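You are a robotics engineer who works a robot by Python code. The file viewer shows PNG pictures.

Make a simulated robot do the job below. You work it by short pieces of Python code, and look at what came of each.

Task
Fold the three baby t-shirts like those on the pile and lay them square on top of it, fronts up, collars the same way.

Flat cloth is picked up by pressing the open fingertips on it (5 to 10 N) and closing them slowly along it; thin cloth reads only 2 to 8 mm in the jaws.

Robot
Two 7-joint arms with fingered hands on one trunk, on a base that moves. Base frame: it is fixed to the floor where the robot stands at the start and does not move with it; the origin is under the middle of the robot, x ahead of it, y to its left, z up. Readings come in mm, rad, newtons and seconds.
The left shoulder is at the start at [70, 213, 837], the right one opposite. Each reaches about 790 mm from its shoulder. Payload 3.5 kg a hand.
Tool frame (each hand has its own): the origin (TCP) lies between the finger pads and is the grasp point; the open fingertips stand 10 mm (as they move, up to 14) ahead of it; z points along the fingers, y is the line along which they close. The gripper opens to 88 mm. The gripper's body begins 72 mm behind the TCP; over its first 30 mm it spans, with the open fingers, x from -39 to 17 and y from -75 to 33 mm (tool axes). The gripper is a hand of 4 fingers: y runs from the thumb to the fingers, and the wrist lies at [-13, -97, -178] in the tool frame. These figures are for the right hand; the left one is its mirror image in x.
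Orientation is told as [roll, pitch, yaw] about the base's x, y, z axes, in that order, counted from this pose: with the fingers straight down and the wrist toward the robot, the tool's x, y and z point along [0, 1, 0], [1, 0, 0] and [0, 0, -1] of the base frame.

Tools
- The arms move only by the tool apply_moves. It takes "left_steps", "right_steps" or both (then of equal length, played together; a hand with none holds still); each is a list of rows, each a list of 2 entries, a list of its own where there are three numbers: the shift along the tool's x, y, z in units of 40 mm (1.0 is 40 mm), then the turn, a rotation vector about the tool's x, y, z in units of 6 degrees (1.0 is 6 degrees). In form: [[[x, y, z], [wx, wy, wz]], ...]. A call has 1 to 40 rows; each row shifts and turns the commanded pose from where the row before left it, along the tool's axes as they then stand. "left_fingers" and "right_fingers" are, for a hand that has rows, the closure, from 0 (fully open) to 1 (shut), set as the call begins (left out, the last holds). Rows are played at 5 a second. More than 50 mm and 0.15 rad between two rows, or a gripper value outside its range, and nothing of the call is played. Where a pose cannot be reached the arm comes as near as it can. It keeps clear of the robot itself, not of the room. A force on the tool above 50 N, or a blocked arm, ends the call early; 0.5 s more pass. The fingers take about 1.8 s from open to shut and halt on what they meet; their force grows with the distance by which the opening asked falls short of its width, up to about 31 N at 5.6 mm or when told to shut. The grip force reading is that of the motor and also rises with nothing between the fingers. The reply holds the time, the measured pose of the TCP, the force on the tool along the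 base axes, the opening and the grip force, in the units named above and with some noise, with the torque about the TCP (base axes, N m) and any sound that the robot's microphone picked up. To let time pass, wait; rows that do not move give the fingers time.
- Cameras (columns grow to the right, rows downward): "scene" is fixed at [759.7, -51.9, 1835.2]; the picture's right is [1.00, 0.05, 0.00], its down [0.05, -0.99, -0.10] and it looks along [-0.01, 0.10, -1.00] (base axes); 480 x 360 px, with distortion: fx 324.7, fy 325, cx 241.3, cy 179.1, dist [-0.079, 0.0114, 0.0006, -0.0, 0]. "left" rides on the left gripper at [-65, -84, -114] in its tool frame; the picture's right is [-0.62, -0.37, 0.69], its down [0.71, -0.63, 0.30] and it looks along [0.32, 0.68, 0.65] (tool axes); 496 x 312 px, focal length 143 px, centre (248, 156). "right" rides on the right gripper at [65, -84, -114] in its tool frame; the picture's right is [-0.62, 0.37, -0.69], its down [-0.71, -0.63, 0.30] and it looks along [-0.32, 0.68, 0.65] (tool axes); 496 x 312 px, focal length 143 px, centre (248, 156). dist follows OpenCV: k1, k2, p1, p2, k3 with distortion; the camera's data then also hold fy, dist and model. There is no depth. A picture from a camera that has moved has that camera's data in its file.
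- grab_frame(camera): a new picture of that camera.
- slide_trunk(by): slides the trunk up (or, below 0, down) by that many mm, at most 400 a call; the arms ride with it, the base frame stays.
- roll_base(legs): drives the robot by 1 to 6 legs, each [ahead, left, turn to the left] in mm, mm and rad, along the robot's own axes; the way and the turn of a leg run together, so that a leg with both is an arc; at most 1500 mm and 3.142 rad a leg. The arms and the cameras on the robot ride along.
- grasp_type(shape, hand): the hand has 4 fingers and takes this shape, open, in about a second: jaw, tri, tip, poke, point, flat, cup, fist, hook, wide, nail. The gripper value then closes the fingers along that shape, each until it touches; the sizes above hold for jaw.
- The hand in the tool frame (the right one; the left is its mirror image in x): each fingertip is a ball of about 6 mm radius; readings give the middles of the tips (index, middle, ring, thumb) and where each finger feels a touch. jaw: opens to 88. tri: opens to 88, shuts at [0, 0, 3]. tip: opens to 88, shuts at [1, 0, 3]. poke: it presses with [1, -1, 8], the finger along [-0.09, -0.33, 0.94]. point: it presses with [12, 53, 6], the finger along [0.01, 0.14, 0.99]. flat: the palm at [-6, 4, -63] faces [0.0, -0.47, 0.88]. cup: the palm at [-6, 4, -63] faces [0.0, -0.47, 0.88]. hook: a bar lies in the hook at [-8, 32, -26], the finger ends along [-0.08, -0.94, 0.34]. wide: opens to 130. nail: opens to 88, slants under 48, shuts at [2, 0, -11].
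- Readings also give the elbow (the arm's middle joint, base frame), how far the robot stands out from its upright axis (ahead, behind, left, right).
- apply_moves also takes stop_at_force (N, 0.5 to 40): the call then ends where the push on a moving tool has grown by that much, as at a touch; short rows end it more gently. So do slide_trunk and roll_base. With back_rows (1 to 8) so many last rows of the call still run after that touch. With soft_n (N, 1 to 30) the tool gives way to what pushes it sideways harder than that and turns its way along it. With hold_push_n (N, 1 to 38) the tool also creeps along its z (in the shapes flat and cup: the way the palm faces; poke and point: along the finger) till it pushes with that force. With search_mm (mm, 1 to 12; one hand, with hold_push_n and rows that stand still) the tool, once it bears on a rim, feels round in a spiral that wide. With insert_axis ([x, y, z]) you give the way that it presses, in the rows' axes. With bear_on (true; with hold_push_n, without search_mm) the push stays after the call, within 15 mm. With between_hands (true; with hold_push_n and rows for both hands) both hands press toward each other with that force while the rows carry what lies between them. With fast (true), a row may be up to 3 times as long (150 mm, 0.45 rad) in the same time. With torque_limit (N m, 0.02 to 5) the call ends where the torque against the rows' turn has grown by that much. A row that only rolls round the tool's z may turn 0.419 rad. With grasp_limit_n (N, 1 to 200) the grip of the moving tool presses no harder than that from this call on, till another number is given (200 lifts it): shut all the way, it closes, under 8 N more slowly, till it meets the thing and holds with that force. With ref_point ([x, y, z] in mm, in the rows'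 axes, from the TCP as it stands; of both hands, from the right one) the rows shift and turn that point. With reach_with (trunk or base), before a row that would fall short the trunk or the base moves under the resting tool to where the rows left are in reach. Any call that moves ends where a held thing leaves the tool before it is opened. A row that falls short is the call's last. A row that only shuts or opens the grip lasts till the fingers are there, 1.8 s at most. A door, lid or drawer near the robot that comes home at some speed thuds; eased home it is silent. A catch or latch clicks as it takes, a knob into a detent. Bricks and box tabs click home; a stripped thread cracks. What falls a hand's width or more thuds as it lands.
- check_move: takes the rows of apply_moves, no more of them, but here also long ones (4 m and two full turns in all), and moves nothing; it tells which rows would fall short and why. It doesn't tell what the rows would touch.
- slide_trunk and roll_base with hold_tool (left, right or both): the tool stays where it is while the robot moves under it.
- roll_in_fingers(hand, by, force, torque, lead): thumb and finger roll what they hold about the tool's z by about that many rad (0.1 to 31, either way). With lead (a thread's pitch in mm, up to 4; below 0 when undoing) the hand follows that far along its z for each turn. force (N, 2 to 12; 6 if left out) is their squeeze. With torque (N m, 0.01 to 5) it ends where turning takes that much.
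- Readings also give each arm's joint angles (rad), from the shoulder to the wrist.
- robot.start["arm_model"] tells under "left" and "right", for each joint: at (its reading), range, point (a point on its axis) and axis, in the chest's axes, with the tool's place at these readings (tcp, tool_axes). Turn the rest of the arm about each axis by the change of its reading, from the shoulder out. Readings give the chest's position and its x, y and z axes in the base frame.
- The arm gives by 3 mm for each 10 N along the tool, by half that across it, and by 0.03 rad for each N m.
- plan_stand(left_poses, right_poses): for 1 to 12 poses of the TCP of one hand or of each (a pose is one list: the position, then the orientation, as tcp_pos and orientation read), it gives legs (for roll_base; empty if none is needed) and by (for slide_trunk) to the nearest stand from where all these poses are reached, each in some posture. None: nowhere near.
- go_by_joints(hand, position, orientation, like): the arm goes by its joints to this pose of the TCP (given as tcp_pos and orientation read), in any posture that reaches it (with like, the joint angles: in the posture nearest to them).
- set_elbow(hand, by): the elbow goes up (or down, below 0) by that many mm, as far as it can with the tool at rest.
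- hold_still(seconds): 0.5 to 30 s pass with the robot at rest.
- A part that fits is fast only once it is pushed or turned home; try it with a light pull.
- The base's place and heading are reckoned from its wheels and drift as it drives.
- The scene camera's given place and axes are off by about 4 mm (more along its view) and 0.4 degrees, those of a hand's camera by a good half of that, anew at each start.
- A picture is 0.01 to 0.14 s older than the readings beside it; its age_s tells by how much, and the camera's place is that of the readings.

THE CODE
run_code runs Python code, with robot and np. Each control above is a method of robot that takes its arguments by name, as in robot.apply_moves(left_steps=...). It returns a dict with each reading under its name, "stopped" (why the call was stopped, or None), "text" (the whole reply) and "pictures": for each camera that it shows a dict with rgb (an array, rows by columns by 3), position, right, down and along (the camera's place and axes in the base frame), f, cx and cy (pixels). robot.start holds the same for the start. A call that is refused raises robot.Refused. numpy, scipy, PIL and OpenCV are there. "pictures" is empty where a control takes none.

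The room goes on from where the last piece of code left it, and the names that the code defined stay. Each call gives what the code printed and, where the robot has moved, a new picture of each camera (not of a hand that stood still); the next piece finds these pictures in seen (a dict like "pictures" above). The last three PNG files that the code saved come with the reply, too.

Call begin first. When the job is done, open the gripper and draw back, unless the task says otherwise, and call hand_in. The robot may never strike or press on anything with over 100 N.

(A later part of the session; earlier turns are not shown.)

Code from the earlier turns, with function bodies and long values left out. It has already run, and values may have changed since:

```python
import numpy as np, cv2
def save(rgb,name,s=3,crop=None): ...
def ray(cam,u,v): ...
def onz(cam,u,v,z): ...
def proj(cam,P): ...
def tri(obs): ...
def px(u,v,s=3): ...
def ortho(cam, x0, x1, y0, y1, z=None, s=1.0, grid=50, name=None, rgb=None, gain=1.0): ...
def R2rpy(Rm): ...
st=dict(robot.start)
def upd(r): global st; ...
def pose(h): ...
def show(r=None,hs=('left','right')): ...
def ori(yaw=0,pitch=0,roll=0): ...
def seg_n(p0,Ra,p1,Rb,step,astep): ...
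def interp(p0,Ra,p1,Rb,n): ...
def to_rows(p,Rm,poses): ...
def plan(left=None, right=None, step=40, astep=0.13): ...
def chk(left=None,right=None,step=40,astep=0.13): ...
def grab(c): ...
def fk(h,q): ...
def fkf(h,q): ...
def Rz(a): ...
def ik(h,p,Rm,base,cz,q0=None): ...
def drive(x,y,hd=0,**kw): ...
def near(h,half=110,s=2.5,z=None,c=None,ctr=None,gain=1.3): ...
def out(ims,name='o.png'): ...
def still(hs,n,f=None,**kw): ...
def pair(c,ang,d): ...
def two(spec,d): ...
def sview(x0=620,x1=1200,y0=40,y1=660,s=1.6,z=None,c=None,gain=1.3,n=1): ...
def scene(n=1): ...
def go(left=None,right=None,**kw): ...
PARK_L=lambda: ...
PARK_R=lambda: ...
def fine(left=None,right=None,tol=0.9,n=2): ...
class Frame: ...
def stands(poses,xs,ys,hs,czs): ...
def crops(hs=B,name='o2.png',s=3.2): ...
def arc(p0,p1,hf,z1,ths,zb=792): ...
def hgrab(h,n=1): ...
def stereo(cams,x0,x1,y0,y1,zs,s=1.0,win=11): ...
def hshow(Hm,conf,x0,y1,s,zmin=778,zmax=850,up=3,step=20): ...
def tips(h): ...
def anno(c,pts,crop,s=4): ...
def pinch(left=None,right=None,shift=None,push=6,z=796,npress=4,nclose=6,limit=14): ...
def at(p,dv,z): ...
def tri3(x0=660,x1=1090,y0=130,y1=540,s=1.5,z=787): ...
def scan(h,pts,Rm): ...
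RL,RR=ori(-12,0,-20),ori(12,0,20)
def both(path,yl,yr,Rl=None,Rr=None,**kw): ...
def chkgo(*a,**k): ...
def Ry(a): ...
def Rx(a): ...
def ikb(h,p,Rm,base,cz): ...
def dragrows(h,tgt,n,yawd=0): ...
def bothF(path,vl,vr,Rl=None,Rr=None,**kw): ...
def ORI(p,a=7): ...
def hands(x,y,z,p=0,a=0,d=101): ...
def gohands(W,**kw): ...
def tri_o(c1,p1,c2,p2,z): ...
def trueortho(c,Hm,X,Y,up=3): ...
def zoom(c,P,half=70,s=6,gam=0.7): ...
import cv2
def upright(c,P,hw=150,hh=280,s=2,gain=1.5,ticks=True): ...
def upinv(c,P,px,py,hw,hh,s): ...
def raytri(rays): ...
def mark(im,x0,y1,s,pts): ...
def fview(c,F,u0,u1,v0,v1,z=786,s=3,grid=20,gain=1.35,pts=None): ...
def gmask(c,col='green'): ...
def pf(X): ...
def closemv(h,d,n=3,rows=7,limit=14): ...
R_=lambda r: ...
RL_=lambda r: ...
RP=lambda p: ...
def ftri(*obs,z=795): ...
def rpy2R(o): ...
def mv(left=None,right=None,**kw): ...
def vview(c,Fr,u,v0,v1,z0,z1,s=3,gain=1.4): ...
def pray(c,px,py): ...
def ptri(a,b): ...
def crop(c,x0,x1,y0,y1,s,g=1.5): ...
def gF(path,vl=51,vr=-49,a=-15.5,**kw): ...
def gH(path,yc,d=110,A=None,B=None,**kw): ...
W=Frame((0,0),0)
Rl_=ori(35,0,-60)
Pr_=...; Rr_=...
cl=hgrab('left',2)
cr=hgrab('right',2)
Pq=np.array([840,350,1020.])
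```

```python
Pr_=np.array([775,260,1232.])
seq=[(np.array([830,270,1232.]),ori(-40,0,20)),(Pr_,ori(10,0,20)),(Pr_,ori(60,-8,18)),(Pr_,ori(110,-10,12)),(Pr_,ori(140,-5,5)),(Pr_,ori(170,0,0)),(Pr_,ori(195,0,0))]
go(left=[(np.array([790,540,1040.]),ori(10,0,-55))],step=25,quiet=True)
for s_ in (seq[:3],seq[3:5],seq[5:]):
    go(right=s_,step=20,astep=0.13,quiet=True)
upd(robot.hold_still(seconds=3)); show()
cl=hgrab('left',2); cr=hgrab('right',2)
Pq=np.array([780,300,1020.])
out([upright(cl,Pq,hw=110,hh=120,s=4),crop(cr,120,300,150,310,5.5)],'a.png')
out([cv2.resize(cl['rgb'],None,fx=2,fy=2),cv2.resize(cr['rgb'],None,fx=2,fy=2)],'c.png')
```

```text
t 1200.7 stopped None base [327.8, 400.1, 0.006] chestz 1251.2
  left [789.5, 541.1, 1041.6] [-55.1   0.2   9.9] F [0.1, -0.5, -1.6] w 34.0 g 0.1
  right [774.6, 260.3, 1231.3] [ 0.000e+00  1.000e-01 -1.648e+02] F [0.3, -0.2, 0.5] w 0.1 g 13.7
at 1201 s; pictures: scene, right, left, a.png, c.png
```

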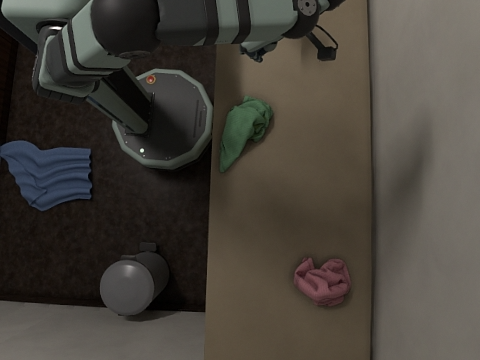

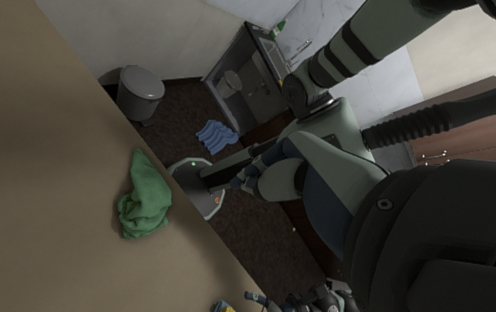

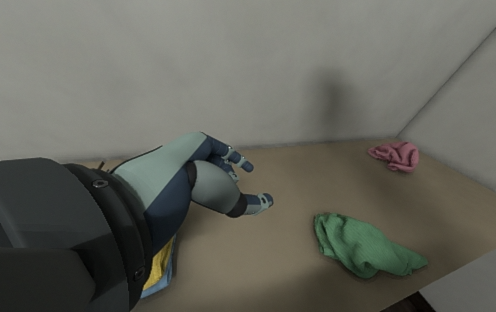

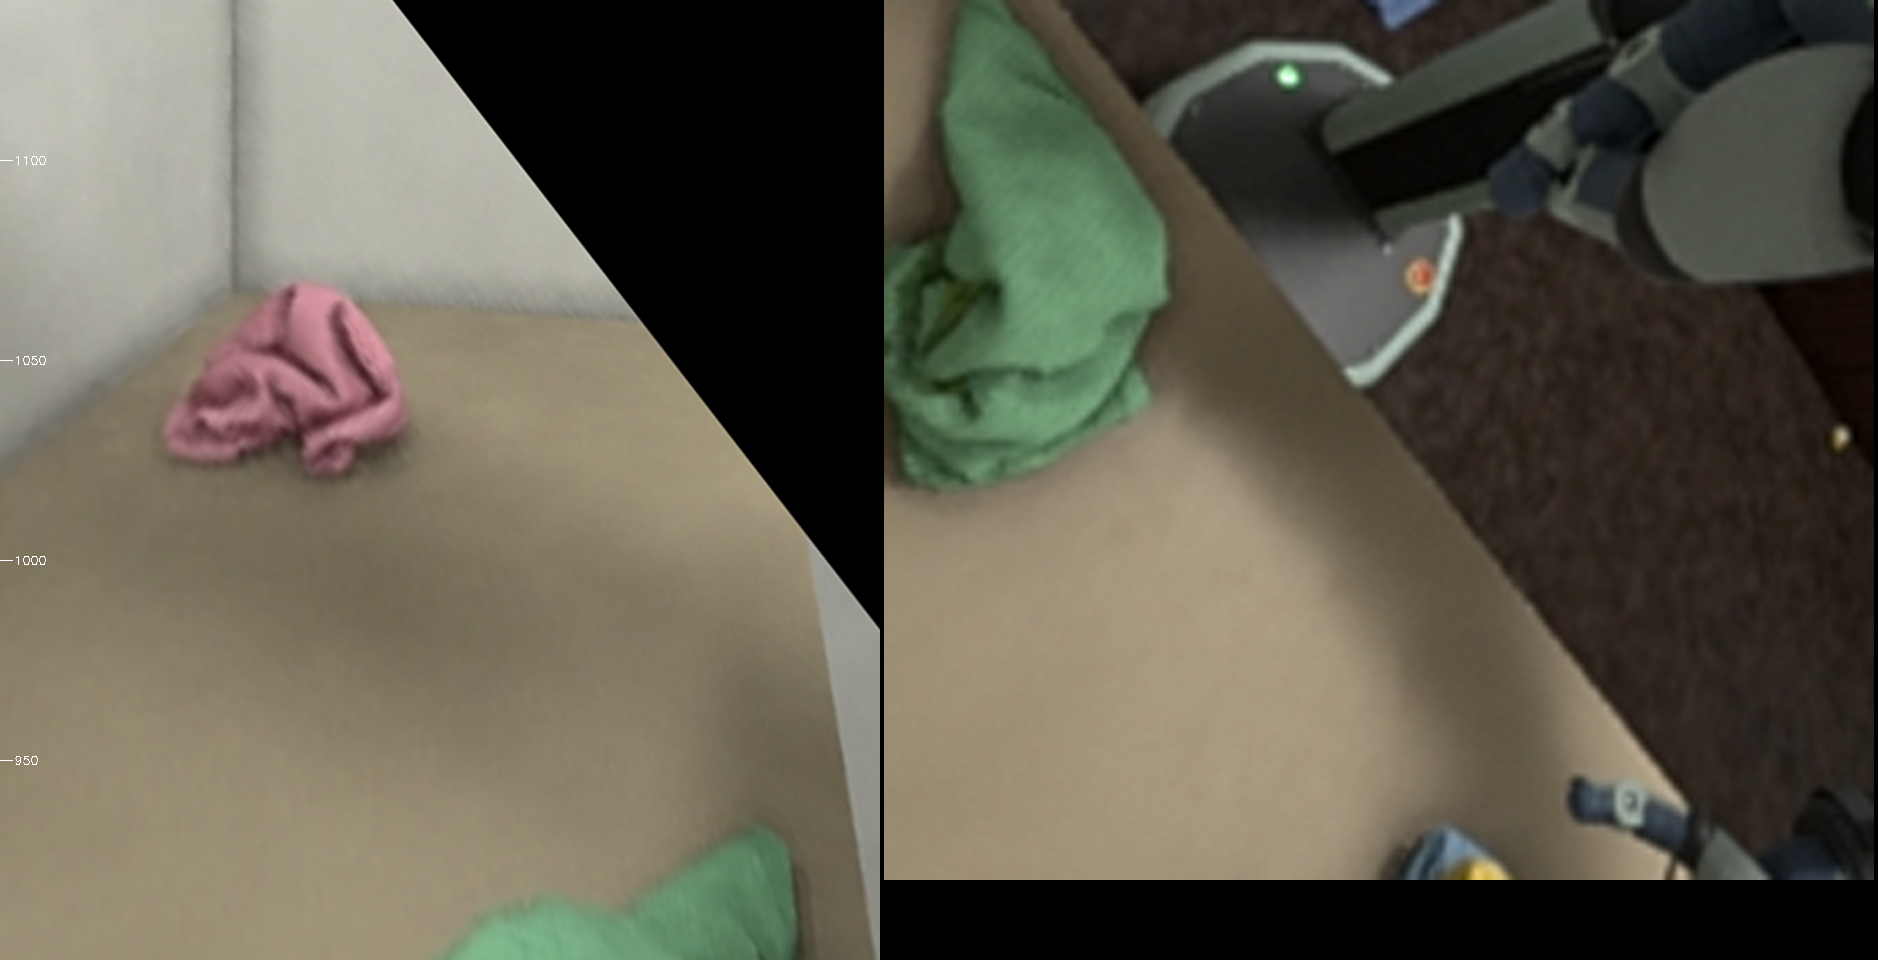

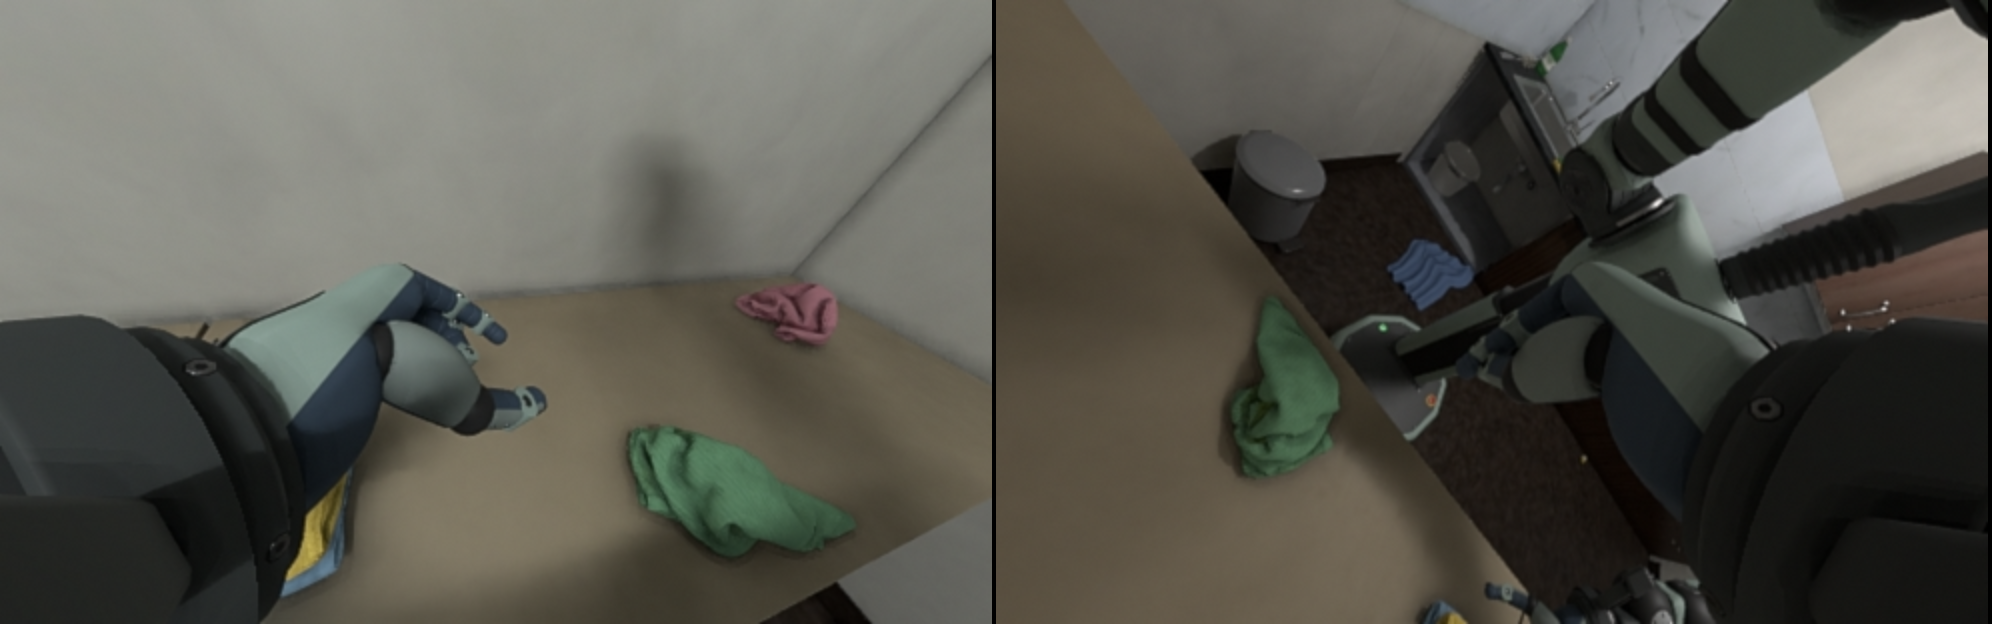

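```python
print(st['right_fingertips'])
seq=[(Pr_,ori(170,0,0)),(Pr_,ori(140,-5,5)),(Pr_,ori(110,-10,12)),(Pr_,ori(60,-8,18)),(np.array([790,240,1180.]),RR)]
go(right=seq[:3],step=30,rf=0.72,quiet=True); go(right=seq[3:],step=30,quiet=True)
go(left=[(np.array([790,520,1180.]),RL)],step=40,quiet=True)
drive(240,220,0)
upd(robot.slide_trunk(by=-200))
go(left=[(np.array([730,290,900.]),RL)],right=[(np.array([730,60,900.]),RR)],step=30,quiet=True); show()
cl=hgrab('left',2); cr=hgrab('right',2)
out([fview(cl,W,630,880,90,380,z=790,s=3.6),fview(cr,W,630,880,90,380,z=790,s=3.6)],'a.png')
out([cv2.resize(cl['rgb'],None,fx=2,fy=2),cv2.resize(cr['rgb'],None,fx=2,fy=2)],'c.png')
```

```text
[[2.7, -5.5, 0.3], [-7.0, -3.3, -39.5], [-20.9, -6.0, -46.8], [-5.0, 4.5, -0.7]]
base [247.0, 220.6, 0.006] None
t 1218.4 stopped None base [247.0, 220.7, 0.006] chestz 1052.8
  left [731.6, 291.5, 898.7] [-20.   -0.1 -12.1] F [-0.6, -0.4, 0.3] w 34.0 g 0.1
  right [731.3, 62.0, 900.4] [19.8  0.1 12.1] F [0.2, -0.1, 0.7] w 22.9 g 0.0
at 1218 s; pictures: scene, right, left, a.png, c.png
```

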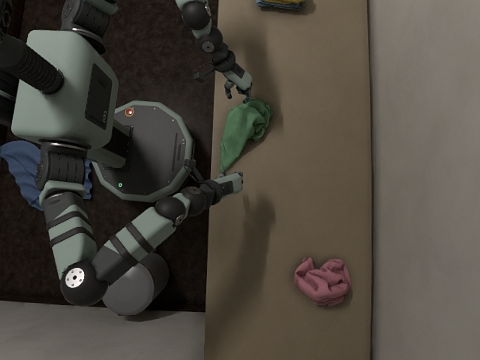

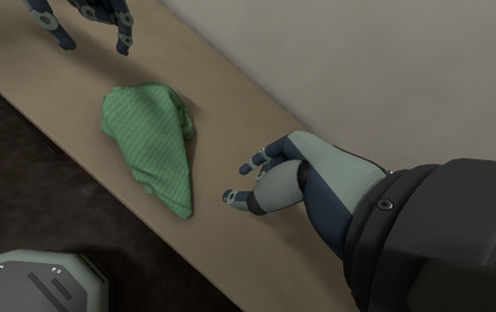

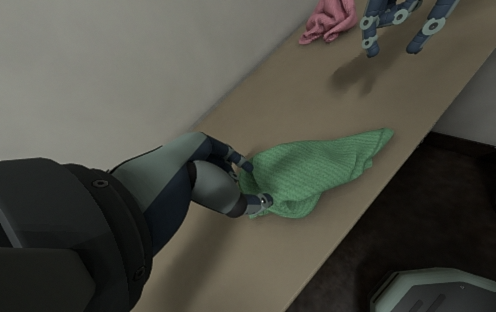

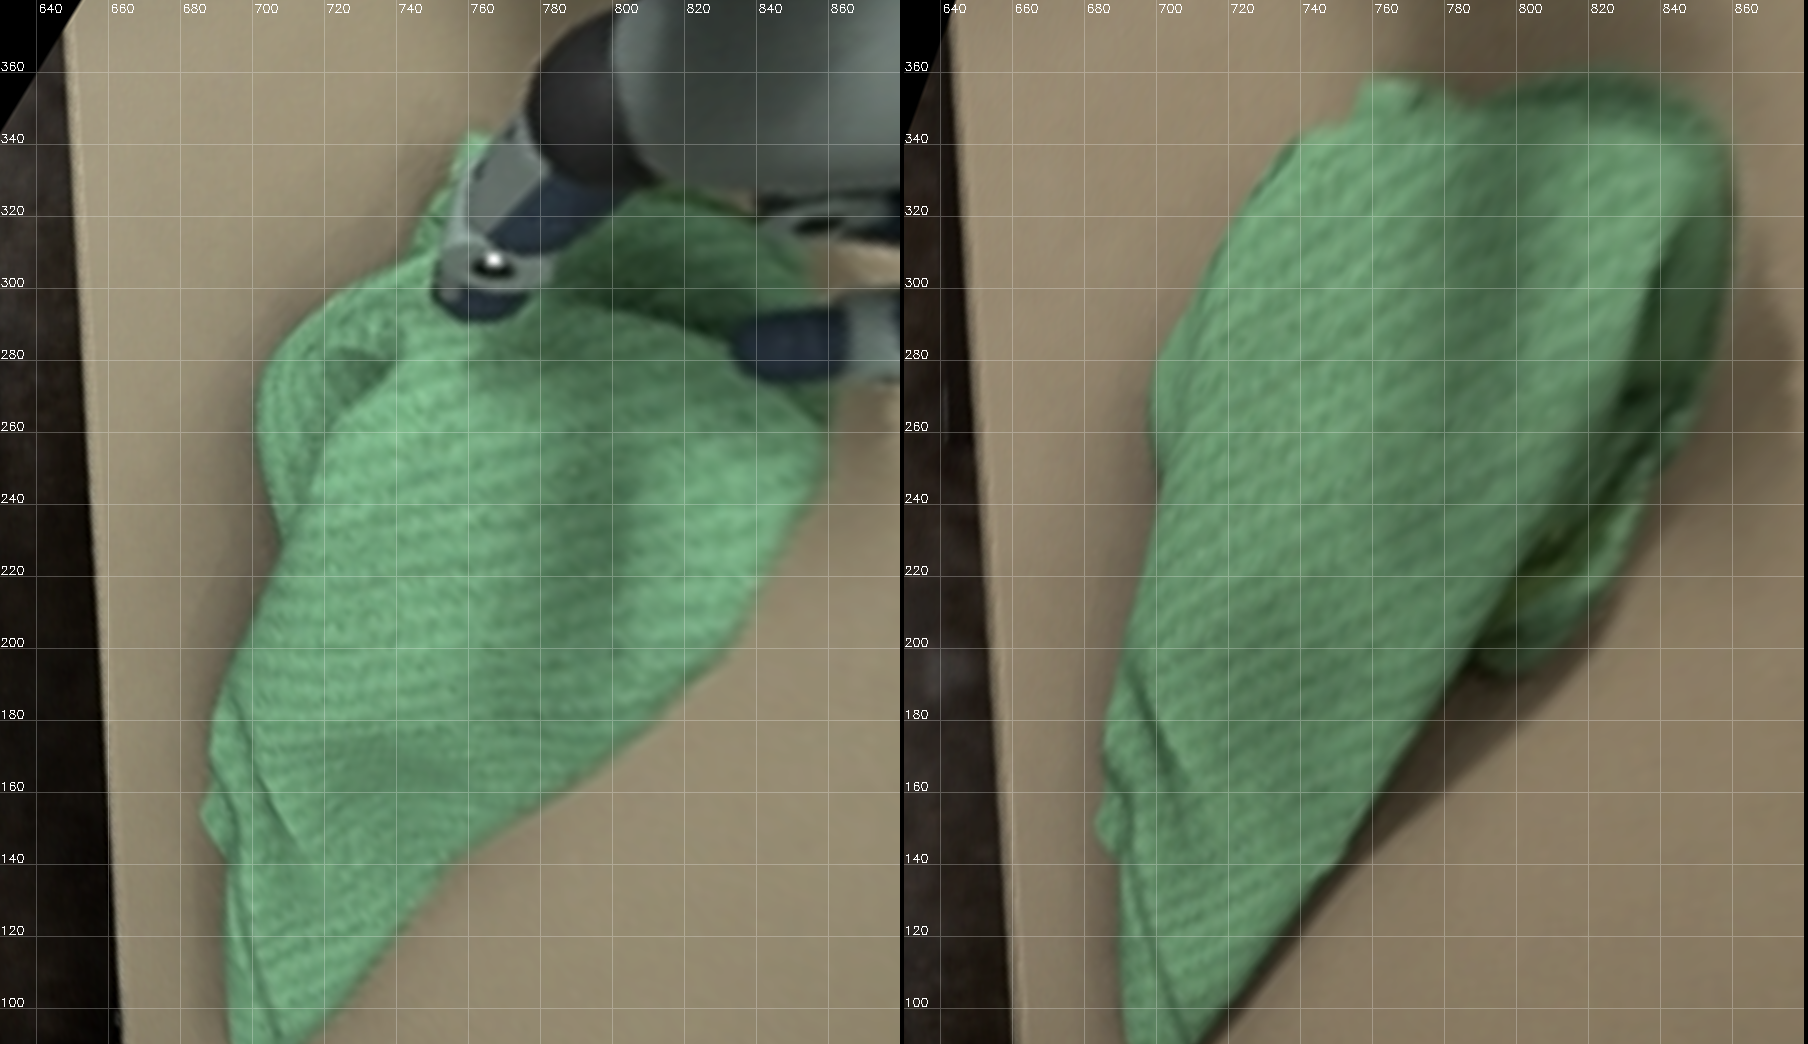

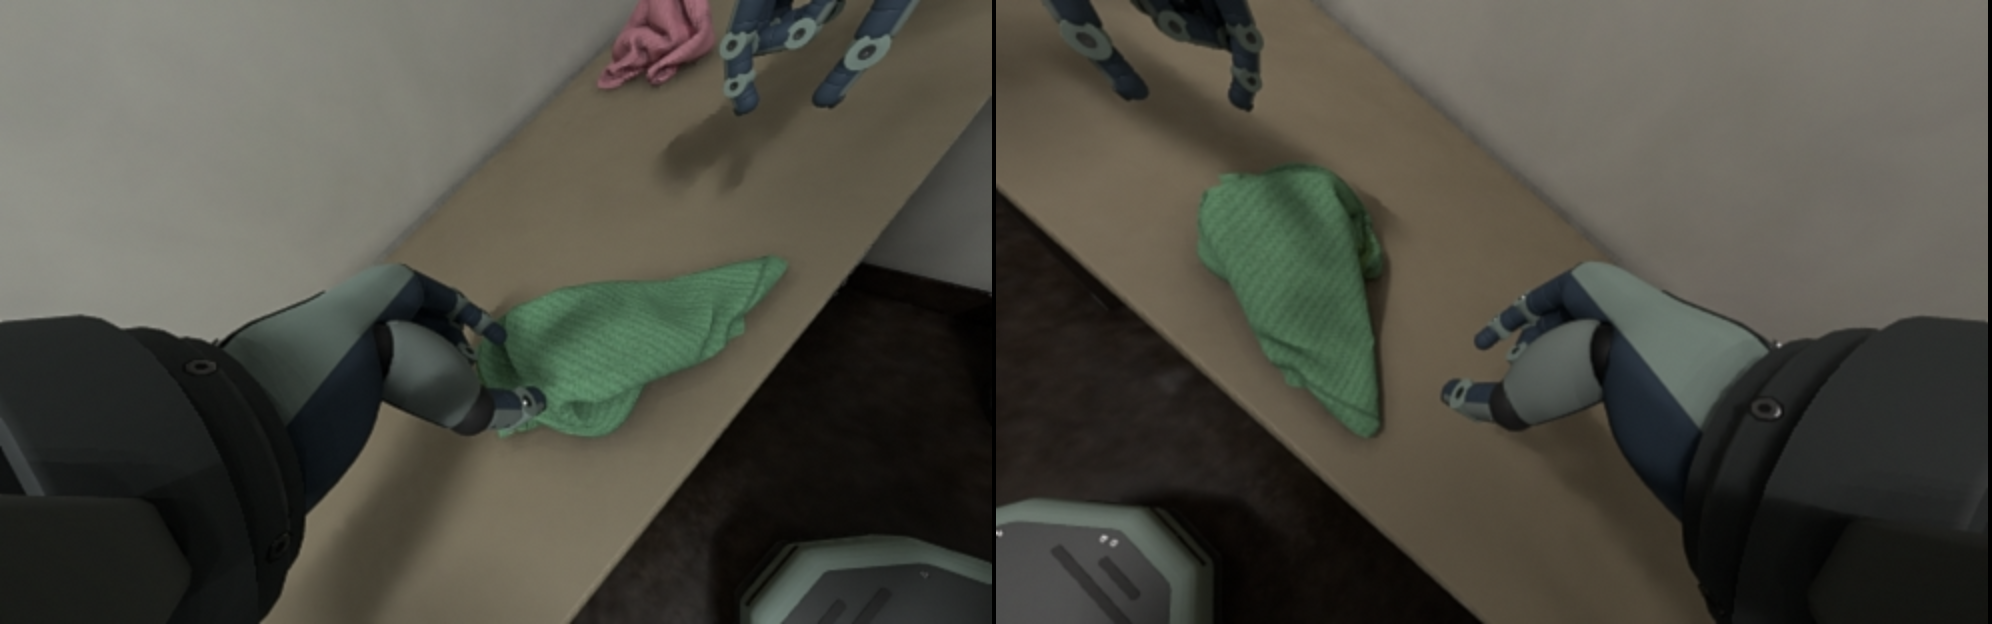

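```python
Rk=ori(78,0,3)
go(left=[(np.array([740,260,900.]),RL)],right=[(np.array([708,100,835.]),Rk)],step=25,rf=0.74,quiet=True); show()
cl=hgrab('left',2); cr=hgrab('right',2)
out([fview(cr,W,660,780,50,180,z=788,s=7,grid=10,pts=tips('right')),fview(cl,W,660,780,50,180,z=788,s=7,grid=10,pts=tips('right'))],'a.png')
out([cv2.resize(cl['rgb'],None,fx=2,fy=2),cv2.resize(cr['rgb'],None,fx=2,fy=2)],'c.png')
```

```text
t 1221.0 stopped None base [247.0, 220.7, 0.006] chestz 1051.8
  left [738.7, 258.9, 900.8] [-20.1  -0.1 -12.1] F [0.1, -0.3, 0.1] w 34.0 g 0.1
  right [707.3, 100.3, 834.8] [ 2.9 -0.4 77.8] F [-0.4, -0.2, -0.9] w 22.1 g 0.1
at 1221 s; pictures: scene, right, left, a.png, c.png
```

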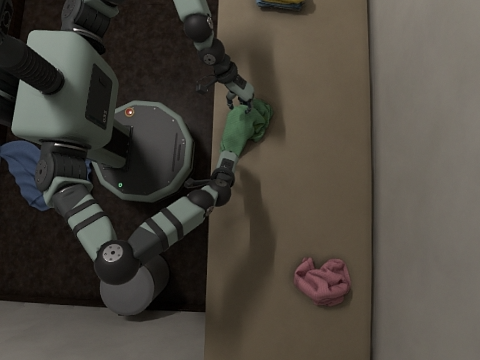

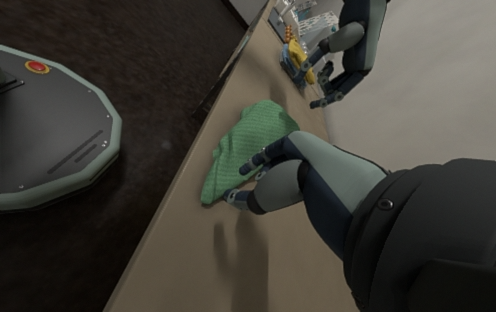

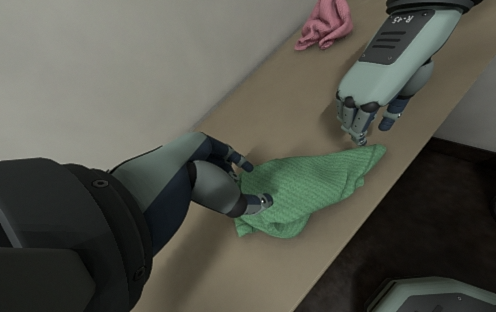

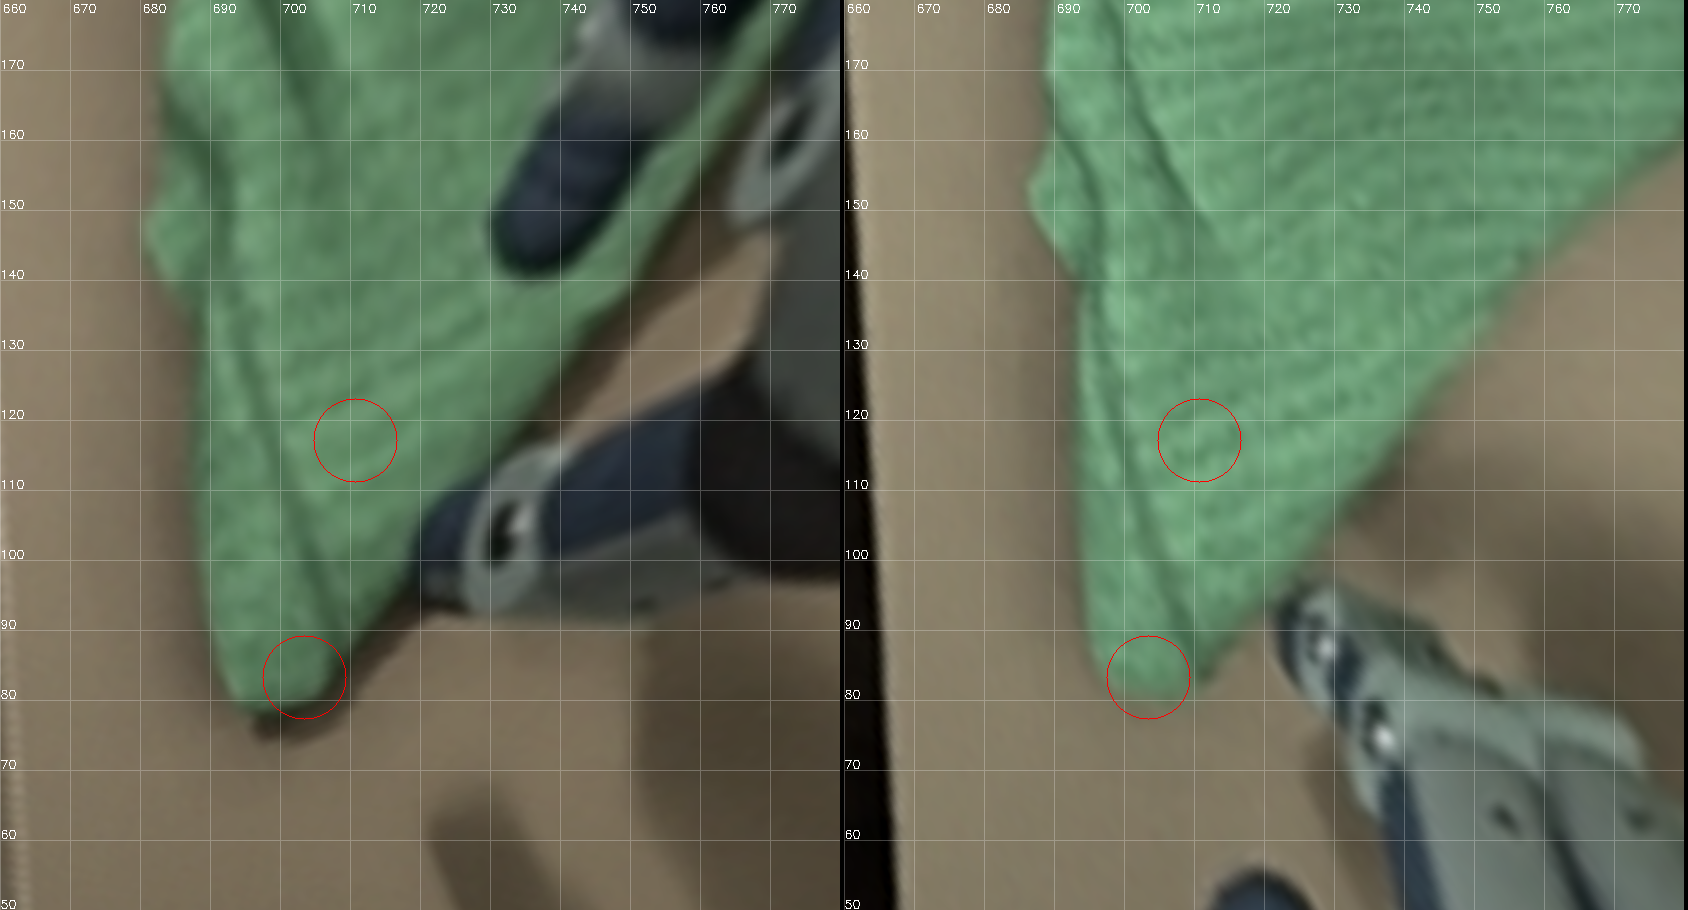

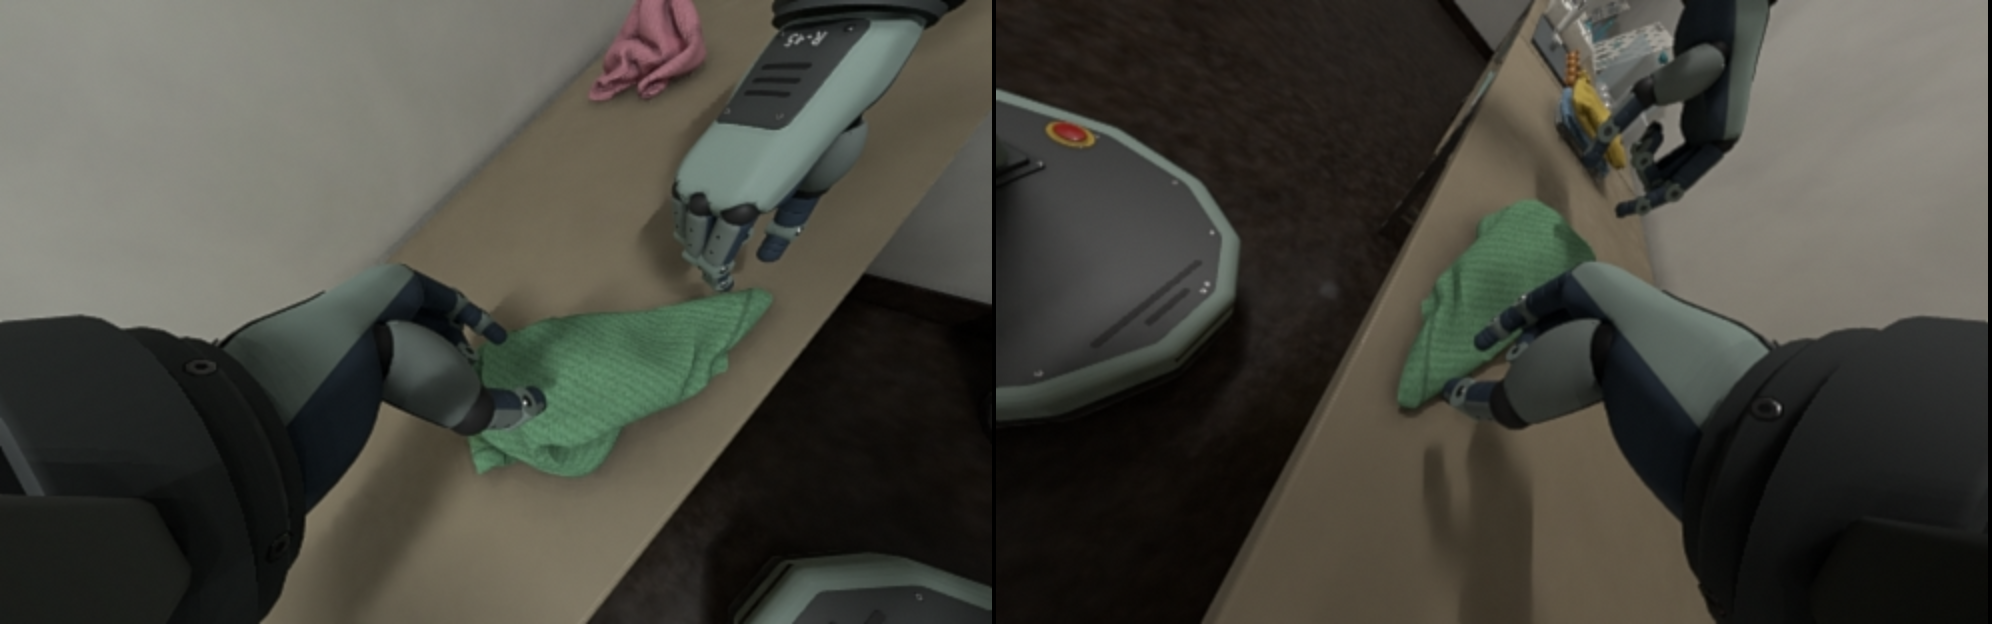

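```python
pinch(right=(np.array([704,103.]),Rk),push=7,z=795,limit=11)
go(right=[(np.array([715,125,870.]),Rk)],step=15,quiet=True)
def grip(h): 
    a=st[h+'_fingertips']; return h,a[0],a[3],'gap',round(float(np.linalg.norm(np.array(a[0])-a[3])),1),'dx',round(a[0][0]-a[3][0],1),'g',st[h+'_grip_force']
print(grip('right'))
cl=hgrab('left',2); cr=hgrab('right',2)
out([cv2.resize(cl['rgb'],None,fx=2,fy=2),cv2.resize(cr['rgb'],None,fx=2,fy=2)],'c.png')
```

```text
t 1223.9 stopped None base [247.0, 220.7, 0.006] chestz 1051.7
  right [704.9, 104.1, 792.4] [ 3.2  0.  78.3] F [-1.6, -0.8, 7.0] w 21.6 g 0.0
t 1225.7 stopped None base [247.0, 220.7, 0.006] chestz 1051.7
  right [704.7, 104.1, 792.9] [ 3.2  0.  78.3] F [-1.3, -0.7, 7.7] w 0.0 g 10.7
[[[0.6, 6.1, 4.7], [0.0, -6.2, 4.0]]]
('right', [2.5, 4.3, 4.1], [-1.3, -7.0, 3.5], 'gap', 11.9, 'dx', 3.8, 'g', 10.8)
at 1228 s; pictures: scene, right, c.png
```

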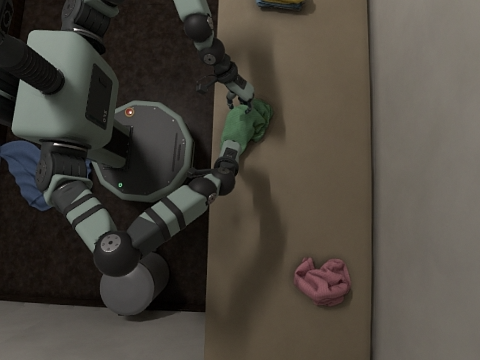

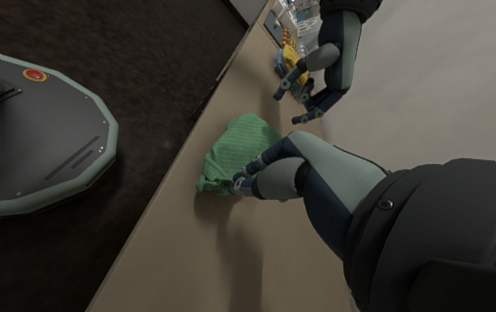

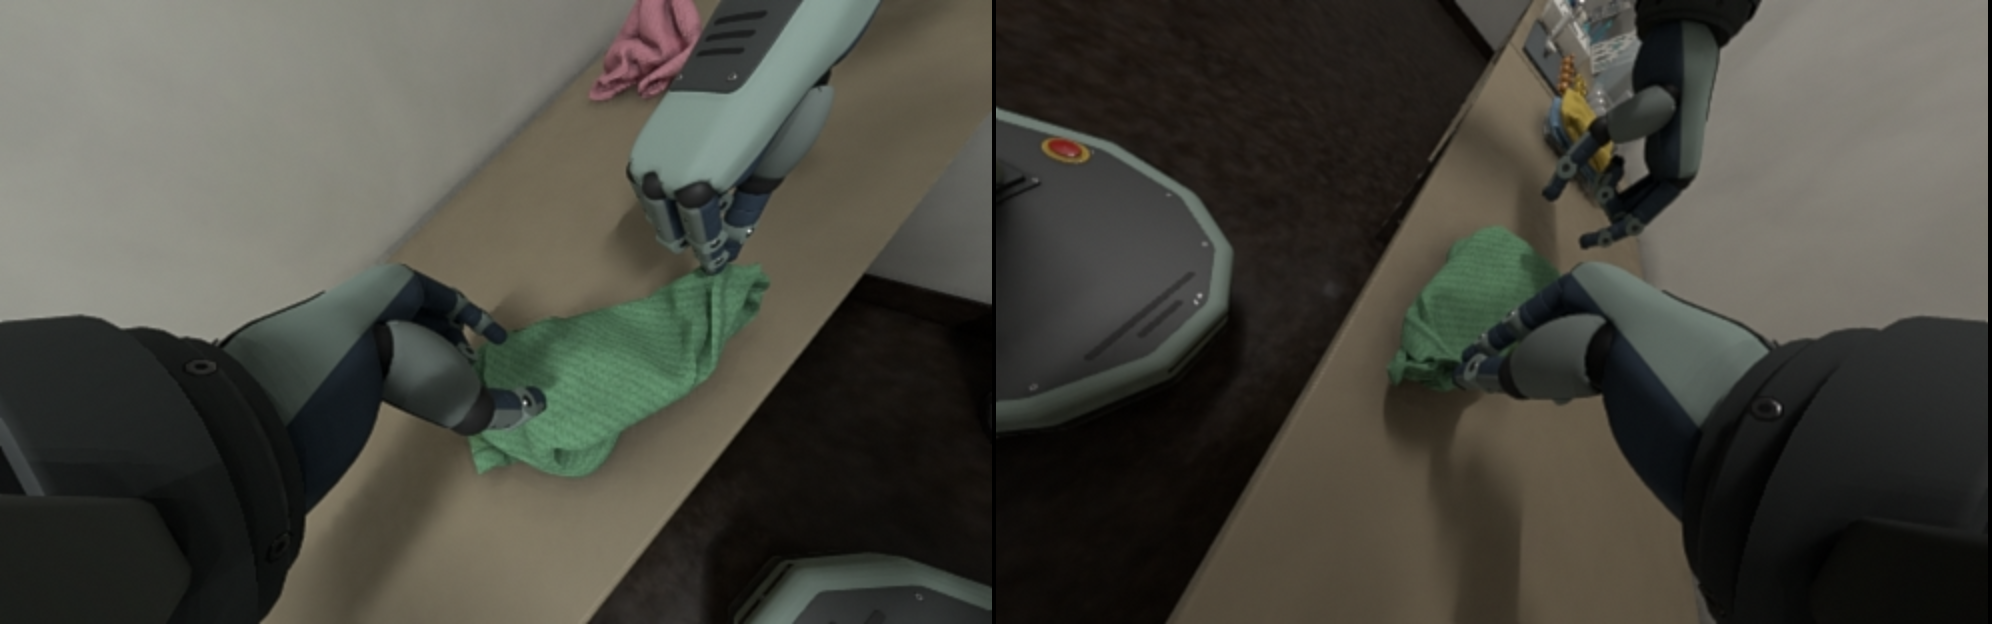

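```python
go(right=[(np.array([708,105,830.]),Rk),(np.array([706,92,802.]),Rk)],step=12,quiet=True)
still(('right',),3,f=0.72)
go(right=[(np.array([706,92,860.]),Rk)],step=20,quiet=True)
upd(robot.grasp_type(shape='tri',hand='right'))
for f_ in (1.0,0.72):
    still(('right',),6,f=f_); print(f_,st['right_fingertips'],st['right_width'],st['right_grip_force'])
go(right=[(np.array([706,92,835.]),Rk)],step=20,quiet=True)
cl=hgrab('left',2); cr=hgrab('right',2)
out([fview(cr,W,660,780,50,180,z=790,s=7,grid=10,pts=tips('right')),fview(cl,W,660,780,50,180,z=790,s=7,grid=10,pts=tips('right'))],'a.png')
out([cv2.resize(cl['rgb'],None,fx=2,fy=2),cv2.resize(cr['rgb'],None,fx=2,fy=2)],'c.png')
```

```text
1.0 [[7.5, 2.0, 3.5], [-8.7, 0.5, 2.2], [-20.8, -4.9, -53.1], [-0.1, -2.1, 0.8]] 0.0 11.1
0.72 [[8.0, 18.6, 3.2], [-6.9, 18.3, 2.9], [-21.1, -6.6, -46.3], [-0.1, -19.2, 2.3]] 24.6 0.1
at 1241 s; pictures: scene, right, a.png, c.png
```

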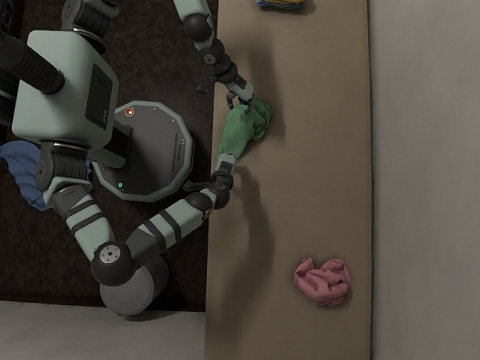

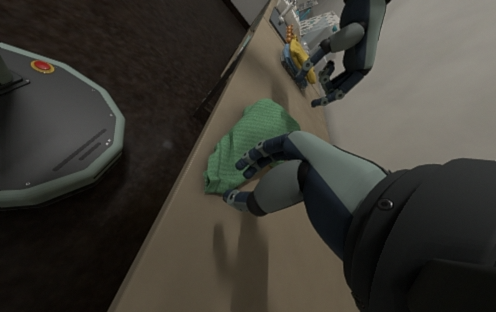

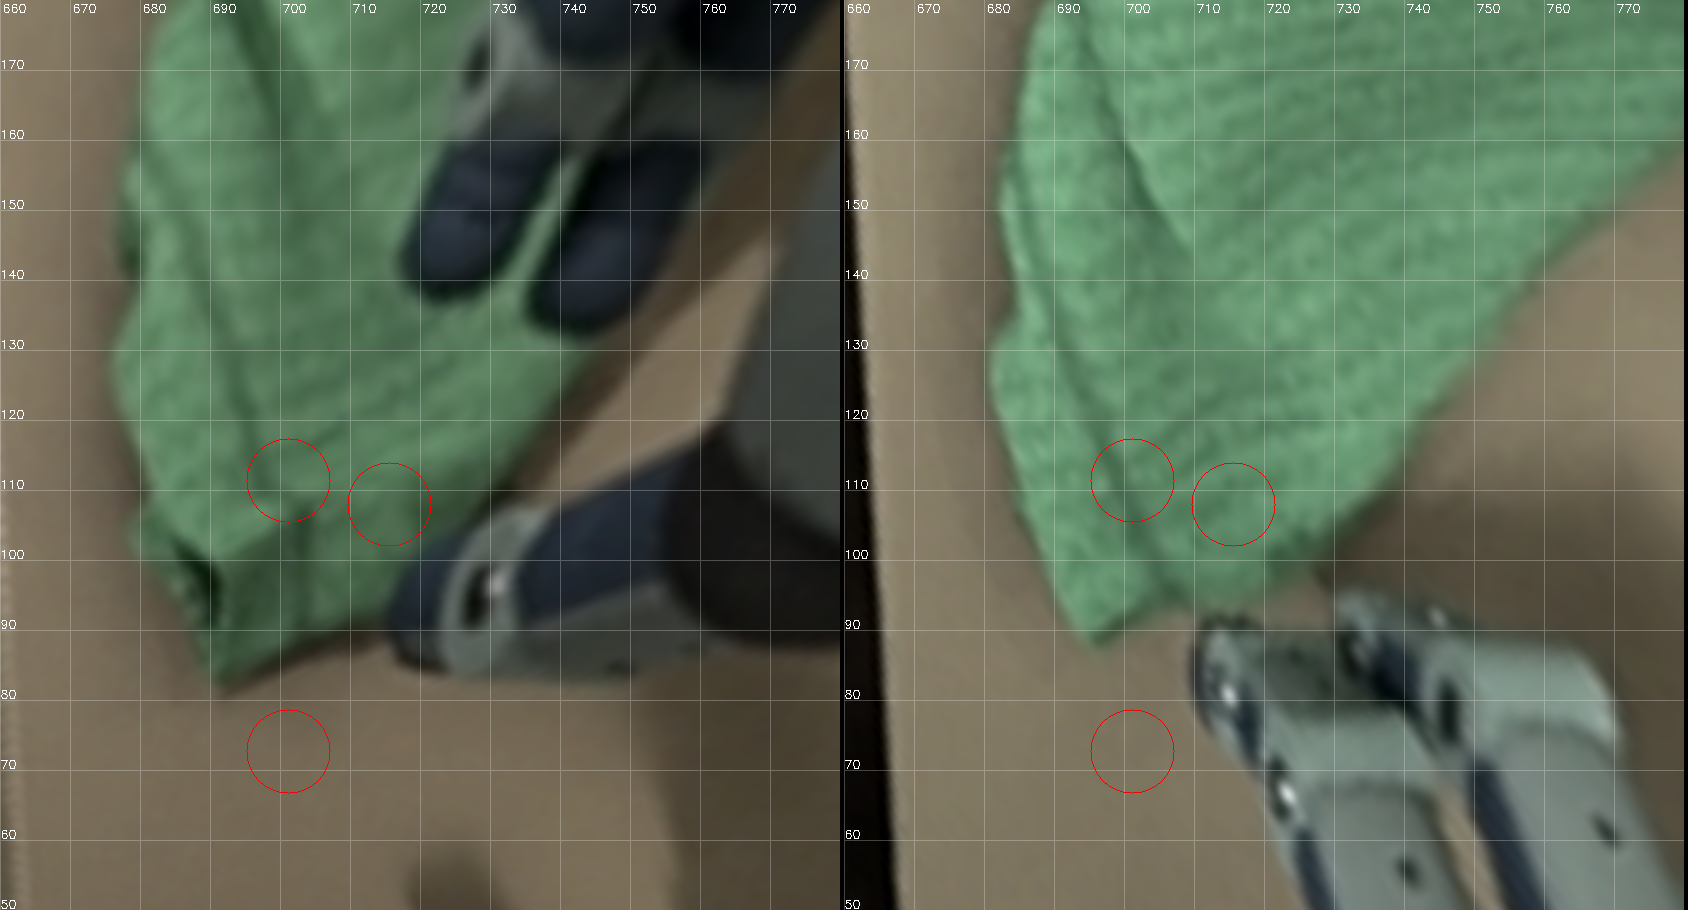

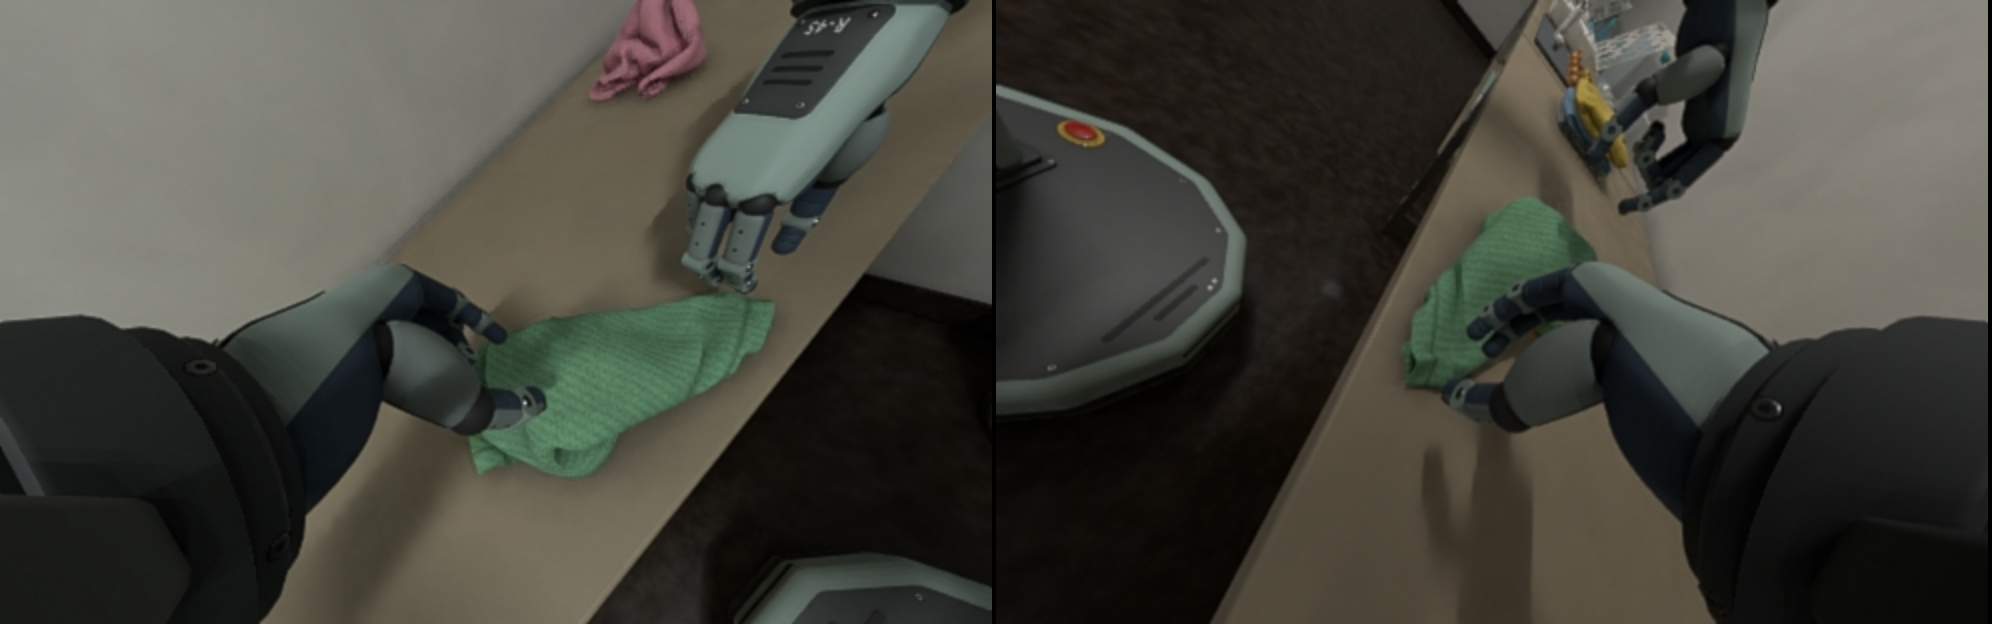

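```python
pinch(right=(np.array([706,112.]),Rk),push=7,z=795,limit=11)
print(st['right_fingertips'])
go(right=[(np.array([720,140,900.]),Rk)],step=15,quiet=True)
print(st['right_fingertips'],st['right_grip_force'])
cl=hgrab('left',2); cr=hgrab('right',2)
out([cv2.resize(cl['rgb'],None,fx=2,fy=2),cv2.resize(cr['rgb'],None,fx=2,fy=2)],'c.png')
out([upright(cl,pose('right')[0]-[0,0,20],hw=70,hh=60,s=7),crop(cr,190,290,140,240,8)],'a.png')
```

```text
t 1243.5 stopped None base [247.0, 220.7, 0.006] chestz 1049.9
  right [707.1, 115.7, 792.2] [ 2.9 -0.6 78. ] F [0.3, -0.5, 8.0] w 23.4 g 0.1
t 1245.2 stopped None base [247.0, 220.7, 0.006] chestz 1049.9
  right [707.0, 115.5, 792.4] [ 2.9 -0.5 78. ] F [-0.2, 1.1, 6.4] w 0.1 g 10.6
[[[8.0, 1.5, 3.9], [-0.3, -6.9, 3.3]]]
[[8.0, 1.5, 3.9], [-7.3, 3.9, 2.7], [-21.5, -6.4, -48.5], [-0.3, -6.9, 3.3]]
[[6.2, -2.8, 2.6], [-7.3, 3.9, 2.7], [-20.9, -3.3, -55.2], [0.0, -5.1, 2.8]] 11.0
at 1248 s; pictures: scene, right, c.png, a.png
```

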